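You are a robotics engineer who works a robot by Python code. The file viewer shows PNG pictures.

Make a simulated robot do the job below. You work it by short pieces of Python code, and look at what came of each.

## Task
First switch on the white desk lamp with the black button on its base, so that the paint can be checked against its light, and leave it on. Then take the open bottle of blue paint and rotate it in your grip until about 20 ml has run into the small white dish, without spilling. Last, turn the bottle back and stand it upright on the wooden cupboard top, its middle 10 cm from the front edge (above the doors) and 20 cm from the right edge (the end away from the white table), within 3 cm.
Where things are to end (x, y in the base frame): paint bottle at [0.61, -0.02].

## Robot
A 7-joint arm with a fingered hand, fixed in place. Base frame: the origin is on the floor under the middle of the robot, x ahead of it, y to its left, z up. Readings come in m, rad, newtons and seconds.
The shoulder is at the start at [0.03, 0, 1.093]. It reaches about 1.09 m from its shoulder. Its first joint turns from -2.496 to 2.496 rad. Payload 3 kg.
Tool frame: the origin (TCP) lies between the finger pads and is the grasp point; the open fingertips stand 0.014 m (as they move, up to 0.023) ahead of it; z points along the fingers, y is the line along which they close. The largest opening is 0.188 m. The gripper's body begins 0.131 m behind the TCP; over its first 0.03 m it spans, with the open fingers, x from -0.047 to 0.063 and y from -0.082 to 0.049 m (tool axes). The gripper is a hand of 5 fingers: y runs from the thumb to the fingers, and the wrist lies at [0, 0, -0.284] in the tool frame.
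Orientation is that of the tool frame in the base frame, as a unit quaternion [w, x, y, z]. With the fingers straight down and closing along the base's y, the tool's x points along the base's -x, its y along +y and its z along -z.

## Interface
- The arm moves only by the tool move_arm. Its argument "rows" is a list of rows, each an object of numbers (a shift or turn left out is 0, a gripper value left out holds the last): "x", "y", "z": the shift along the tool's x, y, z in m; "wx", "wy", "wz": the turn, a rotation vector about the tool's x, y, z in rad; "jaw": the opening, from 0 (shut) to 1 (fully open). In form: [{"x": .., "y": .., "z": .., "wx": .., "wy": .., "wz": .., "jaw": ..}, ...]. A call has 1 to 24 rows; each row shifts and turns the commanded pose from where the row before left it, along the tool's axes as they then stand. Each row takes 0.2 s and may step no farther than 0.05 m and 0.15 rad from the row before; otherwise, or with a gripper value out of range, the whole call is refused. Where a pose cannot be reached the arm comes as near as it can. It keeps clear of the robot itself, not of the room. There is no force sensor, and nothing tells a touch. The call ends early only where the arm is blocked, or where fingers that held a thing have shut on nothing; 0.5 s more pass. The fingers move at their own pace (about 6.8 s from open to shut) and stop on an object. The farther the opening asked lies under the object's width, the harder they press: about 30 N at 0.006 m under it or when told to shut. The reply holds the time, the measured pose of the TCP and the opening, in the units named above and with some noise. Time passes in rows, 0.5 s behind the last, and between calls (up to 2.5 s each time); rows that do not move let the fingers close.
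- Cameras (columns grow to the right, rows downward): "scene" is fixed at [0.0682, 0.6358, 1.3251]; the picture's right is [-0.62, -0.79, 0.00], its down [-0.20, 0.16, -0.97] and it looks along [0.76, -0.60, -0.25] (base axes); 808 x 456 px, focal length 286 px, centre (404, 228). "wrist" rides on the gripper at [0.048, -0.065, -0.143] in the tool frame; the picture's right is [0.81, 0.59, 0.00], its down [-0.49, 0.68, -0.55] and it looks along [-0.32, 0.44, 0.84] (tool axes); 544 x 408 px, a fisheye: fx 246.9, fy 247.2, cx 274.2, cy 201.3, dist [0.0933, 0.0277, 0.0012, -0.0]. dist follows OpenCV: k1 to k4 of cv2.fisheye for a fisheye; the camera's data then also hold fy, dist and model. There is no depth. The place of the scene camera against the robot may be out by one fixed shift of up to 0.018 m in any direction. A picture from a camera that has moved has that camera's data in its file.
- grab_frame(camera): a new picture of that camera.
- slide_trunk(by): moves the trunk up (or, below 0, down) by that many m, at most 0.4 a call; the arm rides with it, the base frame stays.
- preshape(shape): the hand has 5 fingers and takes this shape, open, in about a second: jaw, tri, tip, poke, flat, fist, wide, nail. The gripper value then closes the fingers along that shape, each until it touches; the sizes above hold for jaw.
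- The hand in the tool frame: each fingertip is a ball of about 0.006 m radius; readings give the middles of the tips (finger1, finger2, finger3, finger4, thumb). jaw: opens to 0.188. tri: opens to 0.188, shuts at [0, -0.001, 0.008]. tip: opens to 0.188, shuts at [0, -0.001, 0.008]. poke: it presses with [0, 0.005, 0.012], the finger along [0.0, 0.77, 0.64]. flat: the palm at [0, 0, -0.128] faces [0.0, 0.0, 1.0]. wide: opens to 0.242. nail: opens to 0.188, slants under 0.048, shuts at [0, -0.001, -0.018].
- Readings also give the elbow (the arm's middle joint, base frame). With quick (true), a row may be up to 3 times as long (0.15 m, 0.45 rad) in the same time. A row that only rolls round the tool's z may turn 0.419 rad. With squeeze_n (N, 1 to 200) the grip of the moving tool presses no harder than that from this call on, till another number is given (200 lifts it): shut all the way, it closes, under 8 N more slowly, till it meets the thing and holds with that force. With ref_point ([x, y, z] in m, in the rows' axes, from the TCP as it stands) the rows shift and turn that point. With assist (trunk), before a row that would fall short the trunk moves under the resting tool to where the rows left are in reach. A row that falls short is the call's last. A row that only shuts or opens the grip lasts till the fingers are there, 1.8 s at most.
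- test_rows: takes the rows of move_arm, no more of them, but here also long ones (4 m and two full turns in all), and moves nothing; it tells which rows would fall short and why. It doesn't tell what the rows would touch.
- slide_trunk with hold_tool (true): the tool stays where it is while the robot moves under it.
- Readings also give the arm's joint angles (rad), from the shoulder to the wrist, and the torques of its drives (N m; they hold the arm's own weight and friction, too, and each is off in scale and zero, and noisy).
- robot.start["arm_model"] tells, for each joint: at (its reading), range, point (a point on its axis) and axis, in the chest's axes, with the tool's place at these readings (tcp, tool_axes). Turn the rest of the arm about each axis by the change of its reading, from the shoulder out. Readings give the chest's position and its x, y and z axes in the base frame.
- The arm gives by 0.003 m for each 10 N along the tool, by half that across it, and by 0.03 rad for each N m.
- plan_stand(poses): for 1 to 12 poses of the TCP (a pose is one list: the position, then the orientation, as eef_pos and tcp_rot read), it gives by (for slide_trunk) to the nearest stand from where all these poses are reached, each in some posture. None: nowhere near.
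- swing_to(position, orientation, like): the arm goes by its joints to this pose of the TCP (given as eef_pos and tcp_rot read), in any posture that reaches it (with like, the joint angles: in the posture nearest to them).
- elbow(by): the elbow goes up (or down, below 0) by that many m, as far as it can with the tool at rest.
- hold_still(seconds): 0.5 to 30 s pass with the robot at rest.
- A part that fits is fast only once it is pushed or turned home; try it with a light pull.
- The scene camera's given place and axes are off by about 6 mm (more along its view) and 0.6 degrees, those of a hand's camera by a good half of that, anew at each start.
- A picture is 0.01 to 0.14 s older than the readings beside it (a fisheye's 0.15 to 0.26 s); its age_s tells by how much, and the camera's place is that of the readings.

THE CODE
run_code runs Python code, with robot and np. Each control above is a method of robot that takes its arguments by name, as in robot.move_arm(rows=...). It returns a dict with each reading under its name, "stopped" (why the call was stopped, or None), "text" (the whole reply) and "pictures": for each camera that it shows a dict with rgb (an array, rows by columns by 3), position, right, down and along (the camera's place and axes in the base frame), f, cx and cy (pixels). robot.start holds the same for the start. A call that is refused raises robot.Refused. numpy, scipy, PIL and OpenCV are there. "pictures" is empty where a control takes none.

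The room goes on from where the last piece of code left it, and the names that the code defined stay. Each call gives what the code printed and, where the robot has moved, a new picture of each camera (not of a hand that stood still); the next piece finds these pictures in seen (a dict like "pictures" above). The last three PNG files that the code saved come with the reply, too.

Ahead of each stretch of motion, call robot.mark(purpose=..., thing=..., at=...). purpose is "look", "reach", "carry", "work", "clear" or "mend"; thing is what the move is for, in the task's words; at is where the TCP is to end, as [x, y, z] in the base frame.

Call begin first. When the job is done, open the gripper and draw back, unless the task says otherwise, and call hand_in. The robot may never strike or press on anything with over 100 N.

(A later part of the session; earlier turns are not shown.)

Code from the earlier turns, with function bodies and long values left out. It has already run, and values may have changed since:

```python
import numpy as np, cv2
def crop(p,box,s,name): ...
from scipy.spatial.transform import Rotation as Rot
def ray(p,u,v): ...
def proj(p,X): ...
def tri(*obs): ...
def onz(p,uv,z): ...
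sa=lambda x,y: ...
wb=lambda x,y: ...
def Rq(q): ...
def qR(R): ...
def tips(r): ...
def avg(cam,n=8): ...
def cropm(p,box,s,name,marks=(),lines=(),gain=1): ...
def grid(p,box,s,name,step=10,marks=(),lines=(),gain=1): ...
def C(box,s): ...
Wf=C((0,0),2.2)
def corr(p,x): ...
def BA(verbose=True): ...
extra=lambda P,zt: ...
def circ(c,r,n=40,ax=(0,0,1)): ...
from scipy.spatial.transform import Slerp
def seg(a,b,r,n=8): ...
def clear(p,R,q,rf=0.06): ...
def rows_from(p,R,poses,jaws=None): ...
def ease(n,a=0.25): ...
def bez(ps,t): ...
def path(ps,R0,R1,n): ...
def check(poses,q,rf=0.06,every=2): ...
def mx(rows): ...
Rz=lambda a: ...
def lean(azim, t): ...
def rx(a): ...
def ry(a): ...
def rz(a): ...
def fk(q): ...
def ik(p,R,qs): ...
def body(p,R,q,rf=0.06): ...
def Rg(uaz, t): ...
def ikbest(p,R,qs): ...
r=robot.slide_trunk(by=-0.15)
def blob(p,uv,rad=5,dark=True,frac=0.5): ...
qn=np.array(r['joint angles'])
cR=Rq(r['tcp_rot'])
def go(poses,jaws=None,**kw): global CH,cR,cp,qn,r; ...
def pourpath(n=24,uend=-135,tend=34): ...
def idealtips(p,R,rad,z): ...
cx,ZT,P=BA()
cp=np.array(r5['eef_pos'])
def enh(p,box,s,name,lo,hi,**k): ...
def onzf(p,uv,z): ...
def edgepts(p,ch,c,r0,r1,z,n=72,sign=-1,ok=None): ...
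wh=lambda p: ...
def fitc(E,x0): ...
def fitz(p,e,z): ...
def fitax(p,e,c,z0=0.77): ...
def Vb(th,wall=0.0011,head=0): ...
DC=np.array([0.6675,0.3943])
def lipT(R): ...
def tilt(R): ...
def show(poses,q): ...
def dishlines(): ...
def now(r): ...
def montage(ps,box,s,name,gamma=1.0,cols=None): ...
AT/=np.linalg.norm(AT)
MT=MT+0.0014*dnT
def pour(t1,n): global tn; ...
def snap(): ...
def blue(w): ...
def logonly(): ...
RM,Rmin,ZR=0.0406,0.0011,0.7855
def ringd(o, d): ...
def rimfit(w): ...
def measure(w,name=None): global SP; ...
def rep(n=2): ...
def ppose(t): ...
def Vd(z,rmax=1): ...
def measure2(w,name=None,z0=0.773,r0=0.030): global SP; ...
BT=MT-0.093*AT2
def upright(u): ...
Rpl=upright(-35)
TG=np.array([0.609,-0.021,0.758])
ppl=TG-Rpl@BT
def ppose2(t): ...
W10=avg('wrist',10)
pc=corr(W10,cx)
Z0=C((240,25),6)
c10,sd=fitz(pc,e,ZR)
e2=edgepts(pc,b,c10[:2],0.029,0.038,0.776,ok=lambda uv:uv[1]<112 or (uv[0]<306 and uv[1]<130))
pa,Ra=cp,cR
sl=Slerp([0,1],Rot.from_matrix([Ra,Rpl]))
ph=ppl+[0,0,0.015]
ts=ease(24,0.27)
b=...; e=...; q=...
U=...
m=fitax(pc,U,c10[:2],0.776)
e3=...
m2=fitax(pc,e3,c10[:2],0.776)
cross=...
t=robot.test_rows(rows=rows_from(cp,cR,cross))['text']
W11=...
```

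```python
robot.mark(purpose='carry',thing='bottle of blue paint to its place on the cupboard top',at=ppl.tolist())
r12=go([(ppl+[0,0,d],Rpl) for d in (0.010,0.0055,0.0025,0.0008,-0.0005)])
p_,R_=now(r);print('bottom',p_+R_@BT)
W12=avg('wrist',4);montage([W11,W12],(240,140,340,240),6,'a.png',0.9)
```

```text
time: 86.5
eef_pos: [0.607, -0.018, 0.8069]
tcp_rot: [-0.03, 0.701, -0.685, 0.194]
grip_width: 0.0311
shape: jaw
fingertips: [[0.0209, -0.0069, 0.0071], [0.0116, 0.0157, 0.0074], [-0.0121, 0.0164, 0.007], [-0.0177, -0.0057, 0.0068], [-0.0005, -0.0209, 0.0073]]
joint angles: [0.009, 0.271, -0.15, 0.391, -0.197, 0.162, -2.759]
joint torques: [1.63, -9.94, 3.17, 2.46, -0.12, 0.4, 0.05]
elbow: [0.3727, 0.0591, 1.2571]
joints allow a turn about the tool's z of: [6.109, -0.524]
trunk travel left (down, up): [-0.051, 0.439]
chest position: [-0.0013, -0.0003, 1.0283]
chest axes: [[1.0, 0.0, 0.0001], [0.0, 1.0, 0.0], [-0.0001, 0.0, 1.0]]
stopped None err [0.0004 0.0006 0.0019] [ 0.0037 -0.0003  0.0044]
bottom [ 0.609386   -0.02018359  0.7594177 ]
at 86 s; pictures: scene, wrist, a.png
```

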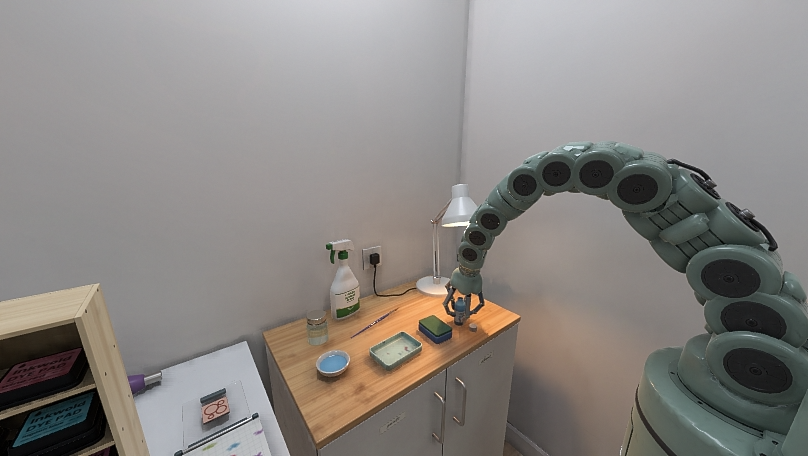

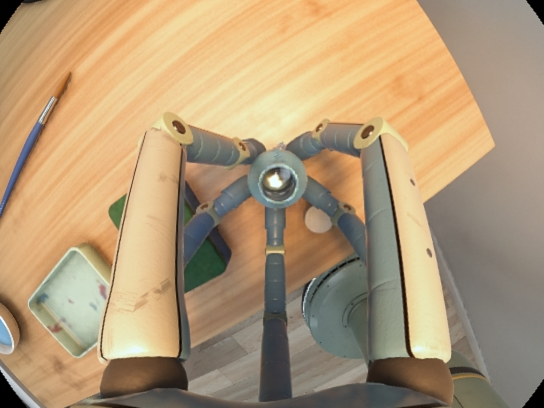

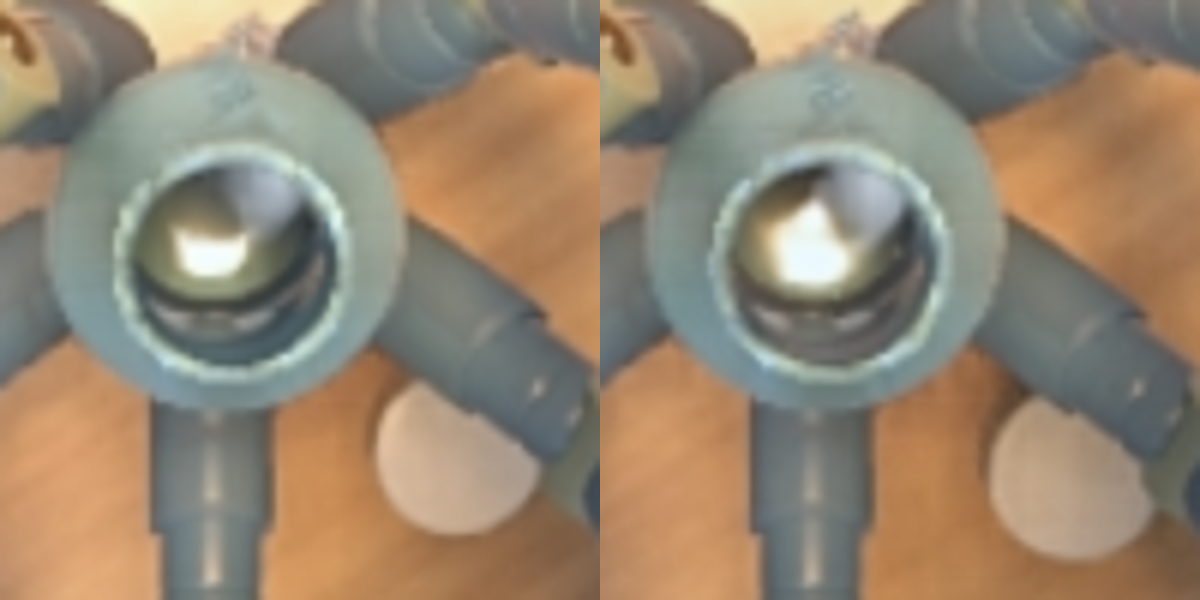

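```python
hb=Rz(145)[:,0]
pend=cp+0.15*hb+[-0.02,0,0.135]
out=path([cp,cp+[0,0,0.06],cp+0.04*hb+[0,0,0.085],pend],cR,cR,12)
q=qn;ok=True
for p_,R_ in out:
    q,e=ik(p_,R_,q)
    fg=np.array([p_+R_@[rr*np.cos(np.radians(a)),rr*np.sin(np.radians(a)),z] for a in (-18,54,126,198,270) for rr,z in [(0.045,0.007),(0.054,-0.004),(0.062,-0.016)]])
    h=fg[:,2]-0.758;rad=np.hypot(*(fg[:,:2]-TG[:2]).T)
    dmin=min(np.hypot(np.maximum(rad-0.017,0),np.maximum(h-0.08,0)).min(),np.hypot(np.maximum(rad-0.01,0),np.maximum(h-0.094,0)).min())-0.007
    s=clear(p_,R_,q)['shade'];print(p_.round(3),q.round(2),round(e,3),round(dmin,3),s);ok&=(dmin>0.01 and s>0.022)
t=robot.test_rows(rows=rows_from(cp,cR,out))['text'];print(t[:200],ok)
if ok and t.startswith('every'):
    robot.mark(purpose='clear',thing='bottle of blue paint',at=pend.tolist())
    go([(cp,cR)],[0.42])
    if r['grip_width']>0.07: go(out)
    W13=avg('wrist');S13=avg('scene')
    cropm(corr(S13,cx),(290,170,550,420),4.5,'a.png',lines=[circ(TG,0.03)])
    cropm(corr(W13,cx),(0,0,544,408),2.2,'b.png',[P['cap'],P['FR'],TG+[0,0,0.093]],lines=[circ(TG,0.03)])
```

```text
[ 0.607 -0.019  0.809] [-0.    0.27 -0.14  0.39 -0.22  0.17 -2.75] 0.0 0.018 0.042
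[ 0.606 -0.018  0.82 ] [-0.02  0.26 -0.12  0.39 -0.24  0.17 -2.75] 0.0 0.017 0.041
[ 0.603 -0.016  0.834] [-0.04  0.25 -0.11  0.39 -0.27  0.18 -2.75] 0.0 0.015 0.04
[ 0.597 -0.013  0.849] [-0.06  0.24 -0.09  0.4  -0.28  0.19 -2.74] 0.0 0.018 0.039
[ 0.589 -0.007  0.863] [-0.09  0.22 -0.08  0.41 -0.3   0.2  -2.73] 0.0 0.019 0.023
[0.576 0.001 0.876] [-0.12  0.2  -0.07  0.42 -0.31  0.2  -2.71] 0.0 0.028 0.01
[0.561 0.011 0.889] [-0.15  0.18 -0.07  0.43 -0.32  0.21 -2.68] 0.0 0.043 0.006
[0.541 0.023 0.902] [-0.2   0.16 -0.07  0.45 -0.32  0.21 -2.65] 0.0 0.063 0.017
[0.516 0.037 0.915] [-0.25  0.13 -0.07  0.47 -0.32  0.22 -2.61] 0.0 0.089 0.041
[0.49  0.052 0.928] [-0.31  0.11 -0.08  0.49 -0.31  0.22 -2.56] 0.0 0.119 0.071
[0.472 0.063 0.936] [-0.36  0.09 -0.08  0.5  -0.3   0.23 -2.53] 0.0 0.14 0.092
[0.464 0.067 0.94 ] [-0.38  0.08 -0.08  0.5  -0.31  0.23 -2.51] 0.0 0.15 0.102
every row is in reach
fingertips at the last pose, as now bent (base frame): [[0.474, 0.045, 0.94], [0.452, 0.053, 0.931], [0.453, 0.076, 0.926], [0.474, 0.083, 0.931], [0.488, 0.066, 0.94]] False
at 89 s; pictures: scene, wrist
```

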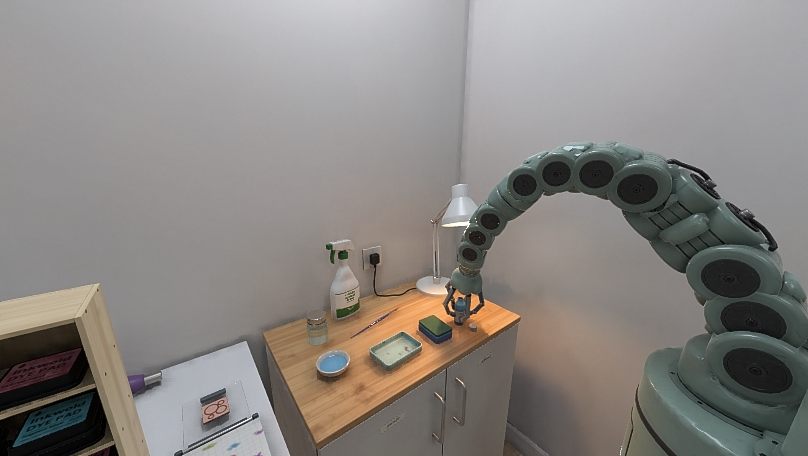

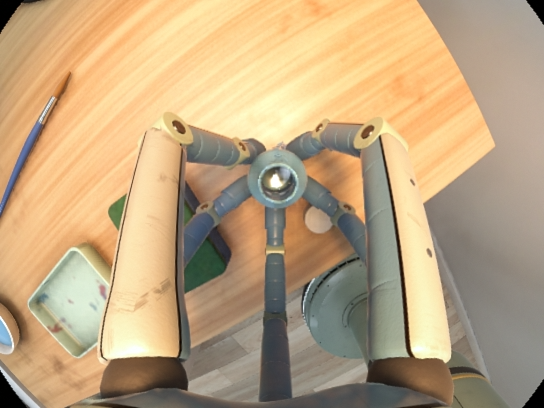

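```python
pend=cp+0.16*hb+[-0.02,0,0.085];Rend=lean(145,5)@Rz(-12)@cR
out=path([cp,cp+[0,0,0.05],cp+0.02*hb+[0,0,0.056],cp+0.08*hb+[0,0,0.052],pend],cR,Rend,12)
q=qn;ok=True
for p_,R_ in out:
    q,e=ik(p_,R_,q)
    fg=np.array([p_+R_@[rr*np.cos(np.radians(a)),rr*np.sin(np.radians(a)),z] for a in (-18,54,126,198,270) for rr,z in [(0.045,0.007),(0.054,-0.004),(0.062,-0.016)]])
    h=fg[:,2]-0.758;rad=np.hypot(*(fg[:,:2]-TG[:2]).T)
    dmin=min(np.hypot(np.maximum(rad-0.017,0),np.maximum(h-0.08,0)).min(),np.hypot(np.maximum(rad-0.01,0),np.maximum(h-0.094,0)).min())-0.007
    sp=np.linalg.norm(fg-np.clip(fg,[0.571,0.044,0],[0.668,0.116,0.791]),axis=1).min()-0.008
    s=clear(p_,R_,q)['shade'];print(p_.round(3),q.round(2),round(e,3),round(dmin,3),round(sp,3),s);ok&=(dmin>0.01 and s>0.022 and sp>0.008)
t=robot.test_rows(rows=rows_from(cp,cR,out))['text'];print(t[:200],ok)
if ok and t.startswith('every'):
    robot.mark(purpose='clear',thing='bottle of blue paint',at=pend.tolist())
    go([(cp,cR)],[0.42])
    if r['grip_width']>0.07: go(out)
    W13=avg('wrist');S13=avg('scene')
    cropm(corr(S13,cx),(290,170,550,420),4.5,'a.png',lines=[circ(TG,0.03)])
    cropm(corr(W13,cx),(0,0,544,408),2.2,'b.png',[P['cap'],P['FR'],TG+[0,0,0.093]],lines=[circ(TG,0.03)])
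```

```text
[ 0.607 -0.019  0.81 ] [-0.    0.27 -0.14  0.39 -0.22  0.17 -2.74] 0.0 0.018 0.011 0.042
[ 0.606 -0.018  0.82 ] [-0.01  0.26 -0.14  0.39 -0.24  0.17 -2.72] 0.0 0.017 0.019 0.043
[ 0.603 -0.016  0.833] [-0.03  0.25 -0.13  0.39 -0.25  0.18 -2.69] 0.0 0.015 0.028 0.045
[ 0.597 -0.012  0.844] [-0.05  0.24 -0.14  0.4  -0.25  0.19 -2.65] 0.0 0.015 0.035 0.043
[ 0.588 -0.006  0.851] [-0.07  0.23 -0.14  0.41 -0.25  0.19 -2.6 ] 0.0 0.011 0.037 0.034
[0.575 0.003 0.857] [-0.1   0.21 -0.16  0.42 -0.24  0.19 -2.54] 0.0 0.012 0.042 0.031
[0.558 0.014 0.861] [-0.14  0.2  -0.17  0.44 -0.23  0.18 -2.48] 0.0 0.021 0.05 0.036
[0.536 0.027 0.866] [-0.19  0.18 -0.19  0.46 -0.2   0.18 -2.42] 0.0 0.041 0.056 0.05
[0.51  0.042 0.872] [-0.26  0.16 -0.2   0.48 -0.17  0.18 -2.35] 0.0 0.068 0.07 0.073
[0.483 0.058 0.88 ] [-0.35  0.14 -0.22  0.5  -0.13  0.18 -2.29] 0.0 0.099 0.092 0.1
[0.464 0.069 0.887] [-0.41  0.13 -0.22  0.51 -0.11  0.19 -2.25] 0.0 0.121 0.109 0.12
[0.456 0.073 0.89 ] [-0.43  0.12 -0.23  0.52 -0.1   0.19 -2.24] 0.0 0.131 0.117 0.129
every row is in reach
fingertips at the last pose, as now bent (base frame): [[0.461, 0.05, 0.892], [0.442, 0.061, 0.881], [0.448, 0.084, 0.874], [0.469, 0.087, 0.881], [0.479, 0.068, 0.892]] True
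time: 93.1
eef_pos: [0.6083, -0.0188, 0.8051]
tcp_rot: [-0.03, 0.701, -0.685, 0.194]
grip_width: 0.0798
shape: jaw
fingertips: [[0.0426, -0.0141, 0.0066], [0.026, 0.0368, 0.0072], [-0.0271, 0.0363, 0.0065], [-0.0432, -0.0139, 0.0063], [-0.0004, -0.0453, 0.0065]]
joint angles: [0.009, 0.271, -0.15, 0.391, -0.197, 0.162, -2.759]
joint torques: [1.76, -13.16, 2.77, -1.25, -0.22, -0.21, 0.1]
elbow: [0.3754, 0.0584, 1.2514]
joints allow a turn about the tool's z of: [6.109, -0.524]
trunk travel left (down, up): [-0.051, 0.439]
chest position: [-0.0012, -0.0003, 1.0283]
chest axes: [[1.0, 0.0, 0.0], [0.0, 1.0, 0.0], [0.0, 0.0, 1.0]]
stopped None err [ 0.0017 -0.0002  0.0001] [ 0.0037 -0.0003  0.0044]
time: 95.9
eef_pos: [0.4551, 0.0702, 0.8925]
tcp_rot: [0.021, -0.618, 0.748, -0.24]
grip_width: 0.0798
shape: jaw
fingertips: [[0.0426, -0.0141, 0.0066], [0.026, 0.0368, 0.0072], [-0.0271, 0.0363, 0.0065], [-0.0432, -0.0139, 0.0063], [-0.0004, -0.0453, 0.0065]]
joint angles: [-0.412, 0.119, -0.278, 0.522, 0.065, 0.192, -2.363]
joint torques: [2.3, -9.44, 3.08, 1.0, -0.48, -0.18, 0.12]
elbow: [0.2129, 0.1802, 1.3249]
joints allow a turn about the tool's z of: [5.934, -1.396]
trunk travel left (down, up): [-0.051, 0.439]
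chest position: [-0.0013, -0.0002, 1.0282]
chest axes: [[1.0, 0.0, 0.0001], [0.0, 1.0, -0.0001], [-0.0001, 0.0001, 1.0]]
stopped None err [-0.0005 -0.0029  0.0025] [-0.0011 -0.0047  0.0051]
at 96 s; pictures: scene, wrist, a.png, b.png
```

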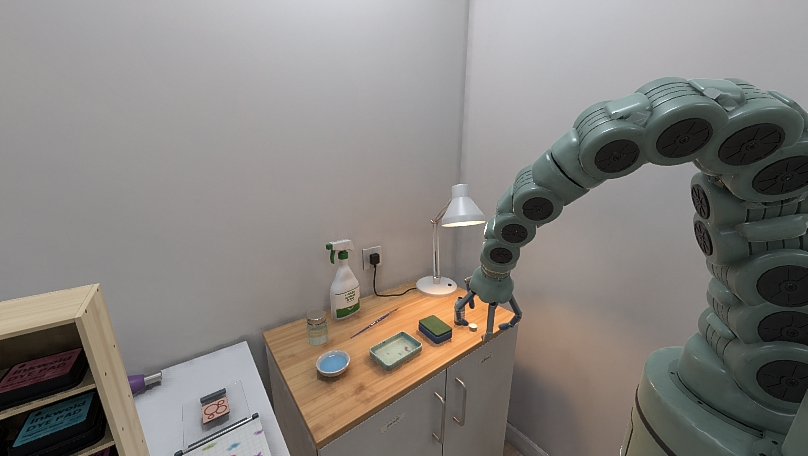

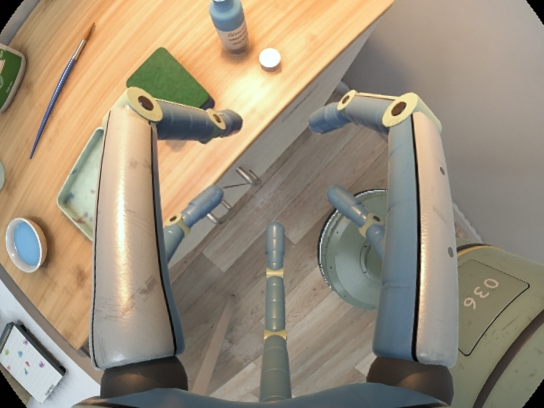

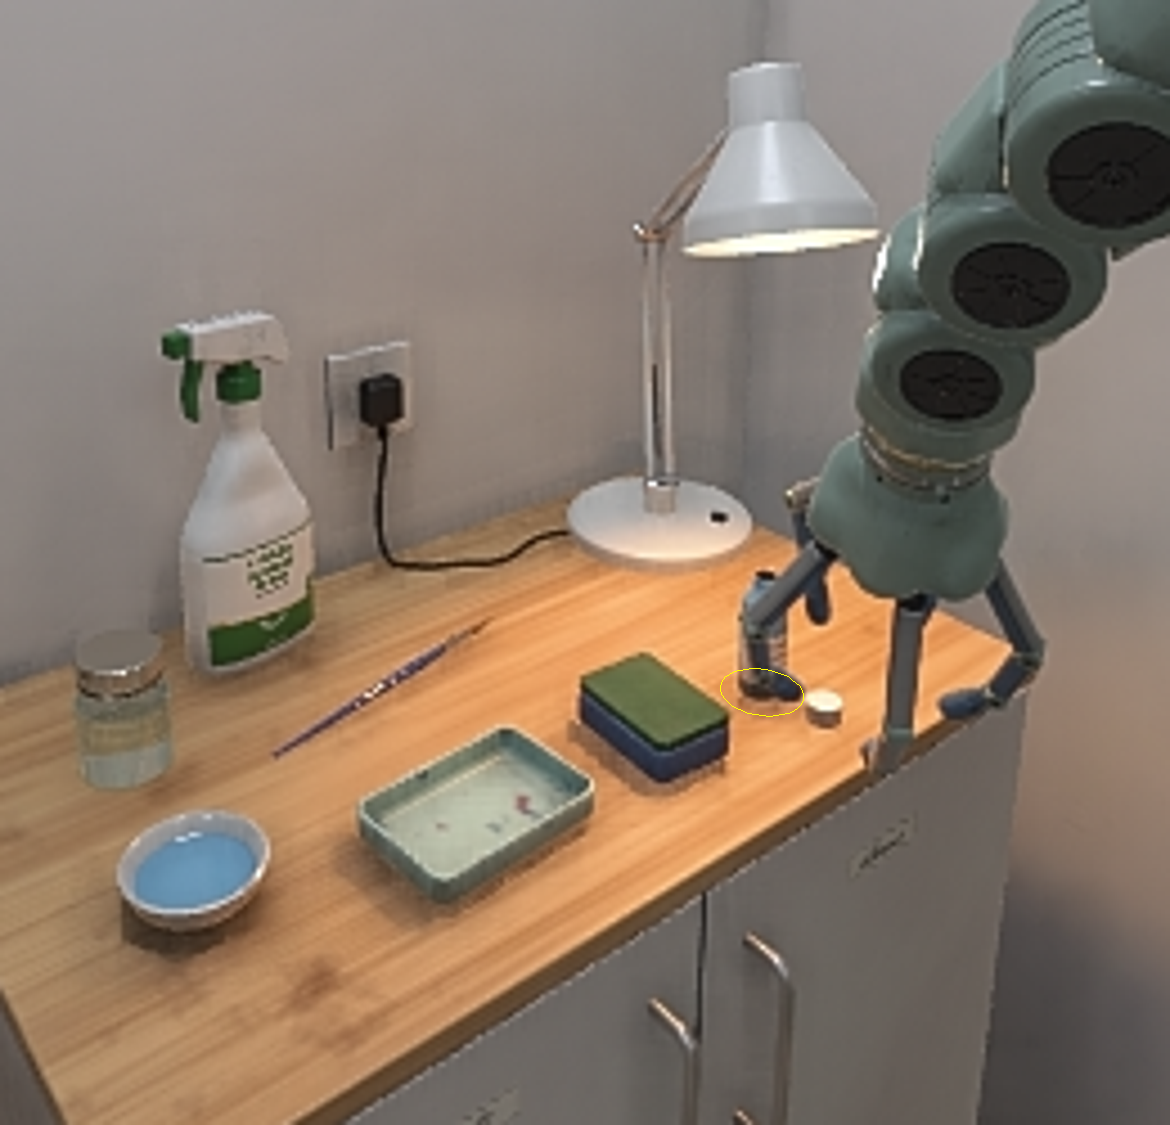

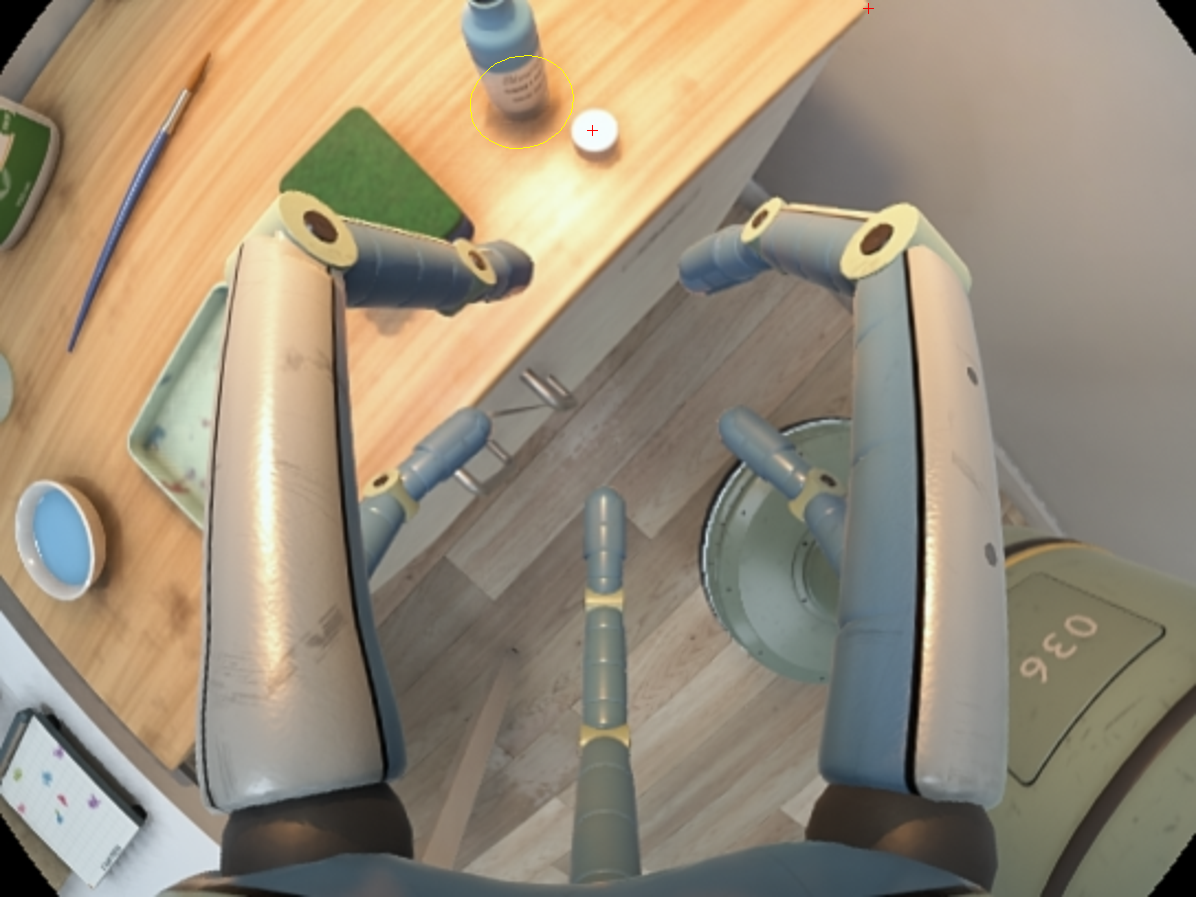

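```python
X=tri((corr(S13,cx),C((290,170),4.5)(765,576)),(corr(W13,cx),Wf(489,-6)));print(X,'from front',X[0][0]-0.507,'from right',X[0][1]+0.2225)
```

```text
(array([ 0.6102, -0.0205,  0.8504]), [0.0015, 0.0015]) from front 0.10319999999999996 from right 0.202
at 96 s; pictures: none, as the robot has not moved
```

Request:
hand_in()

```text
Handed in.
```

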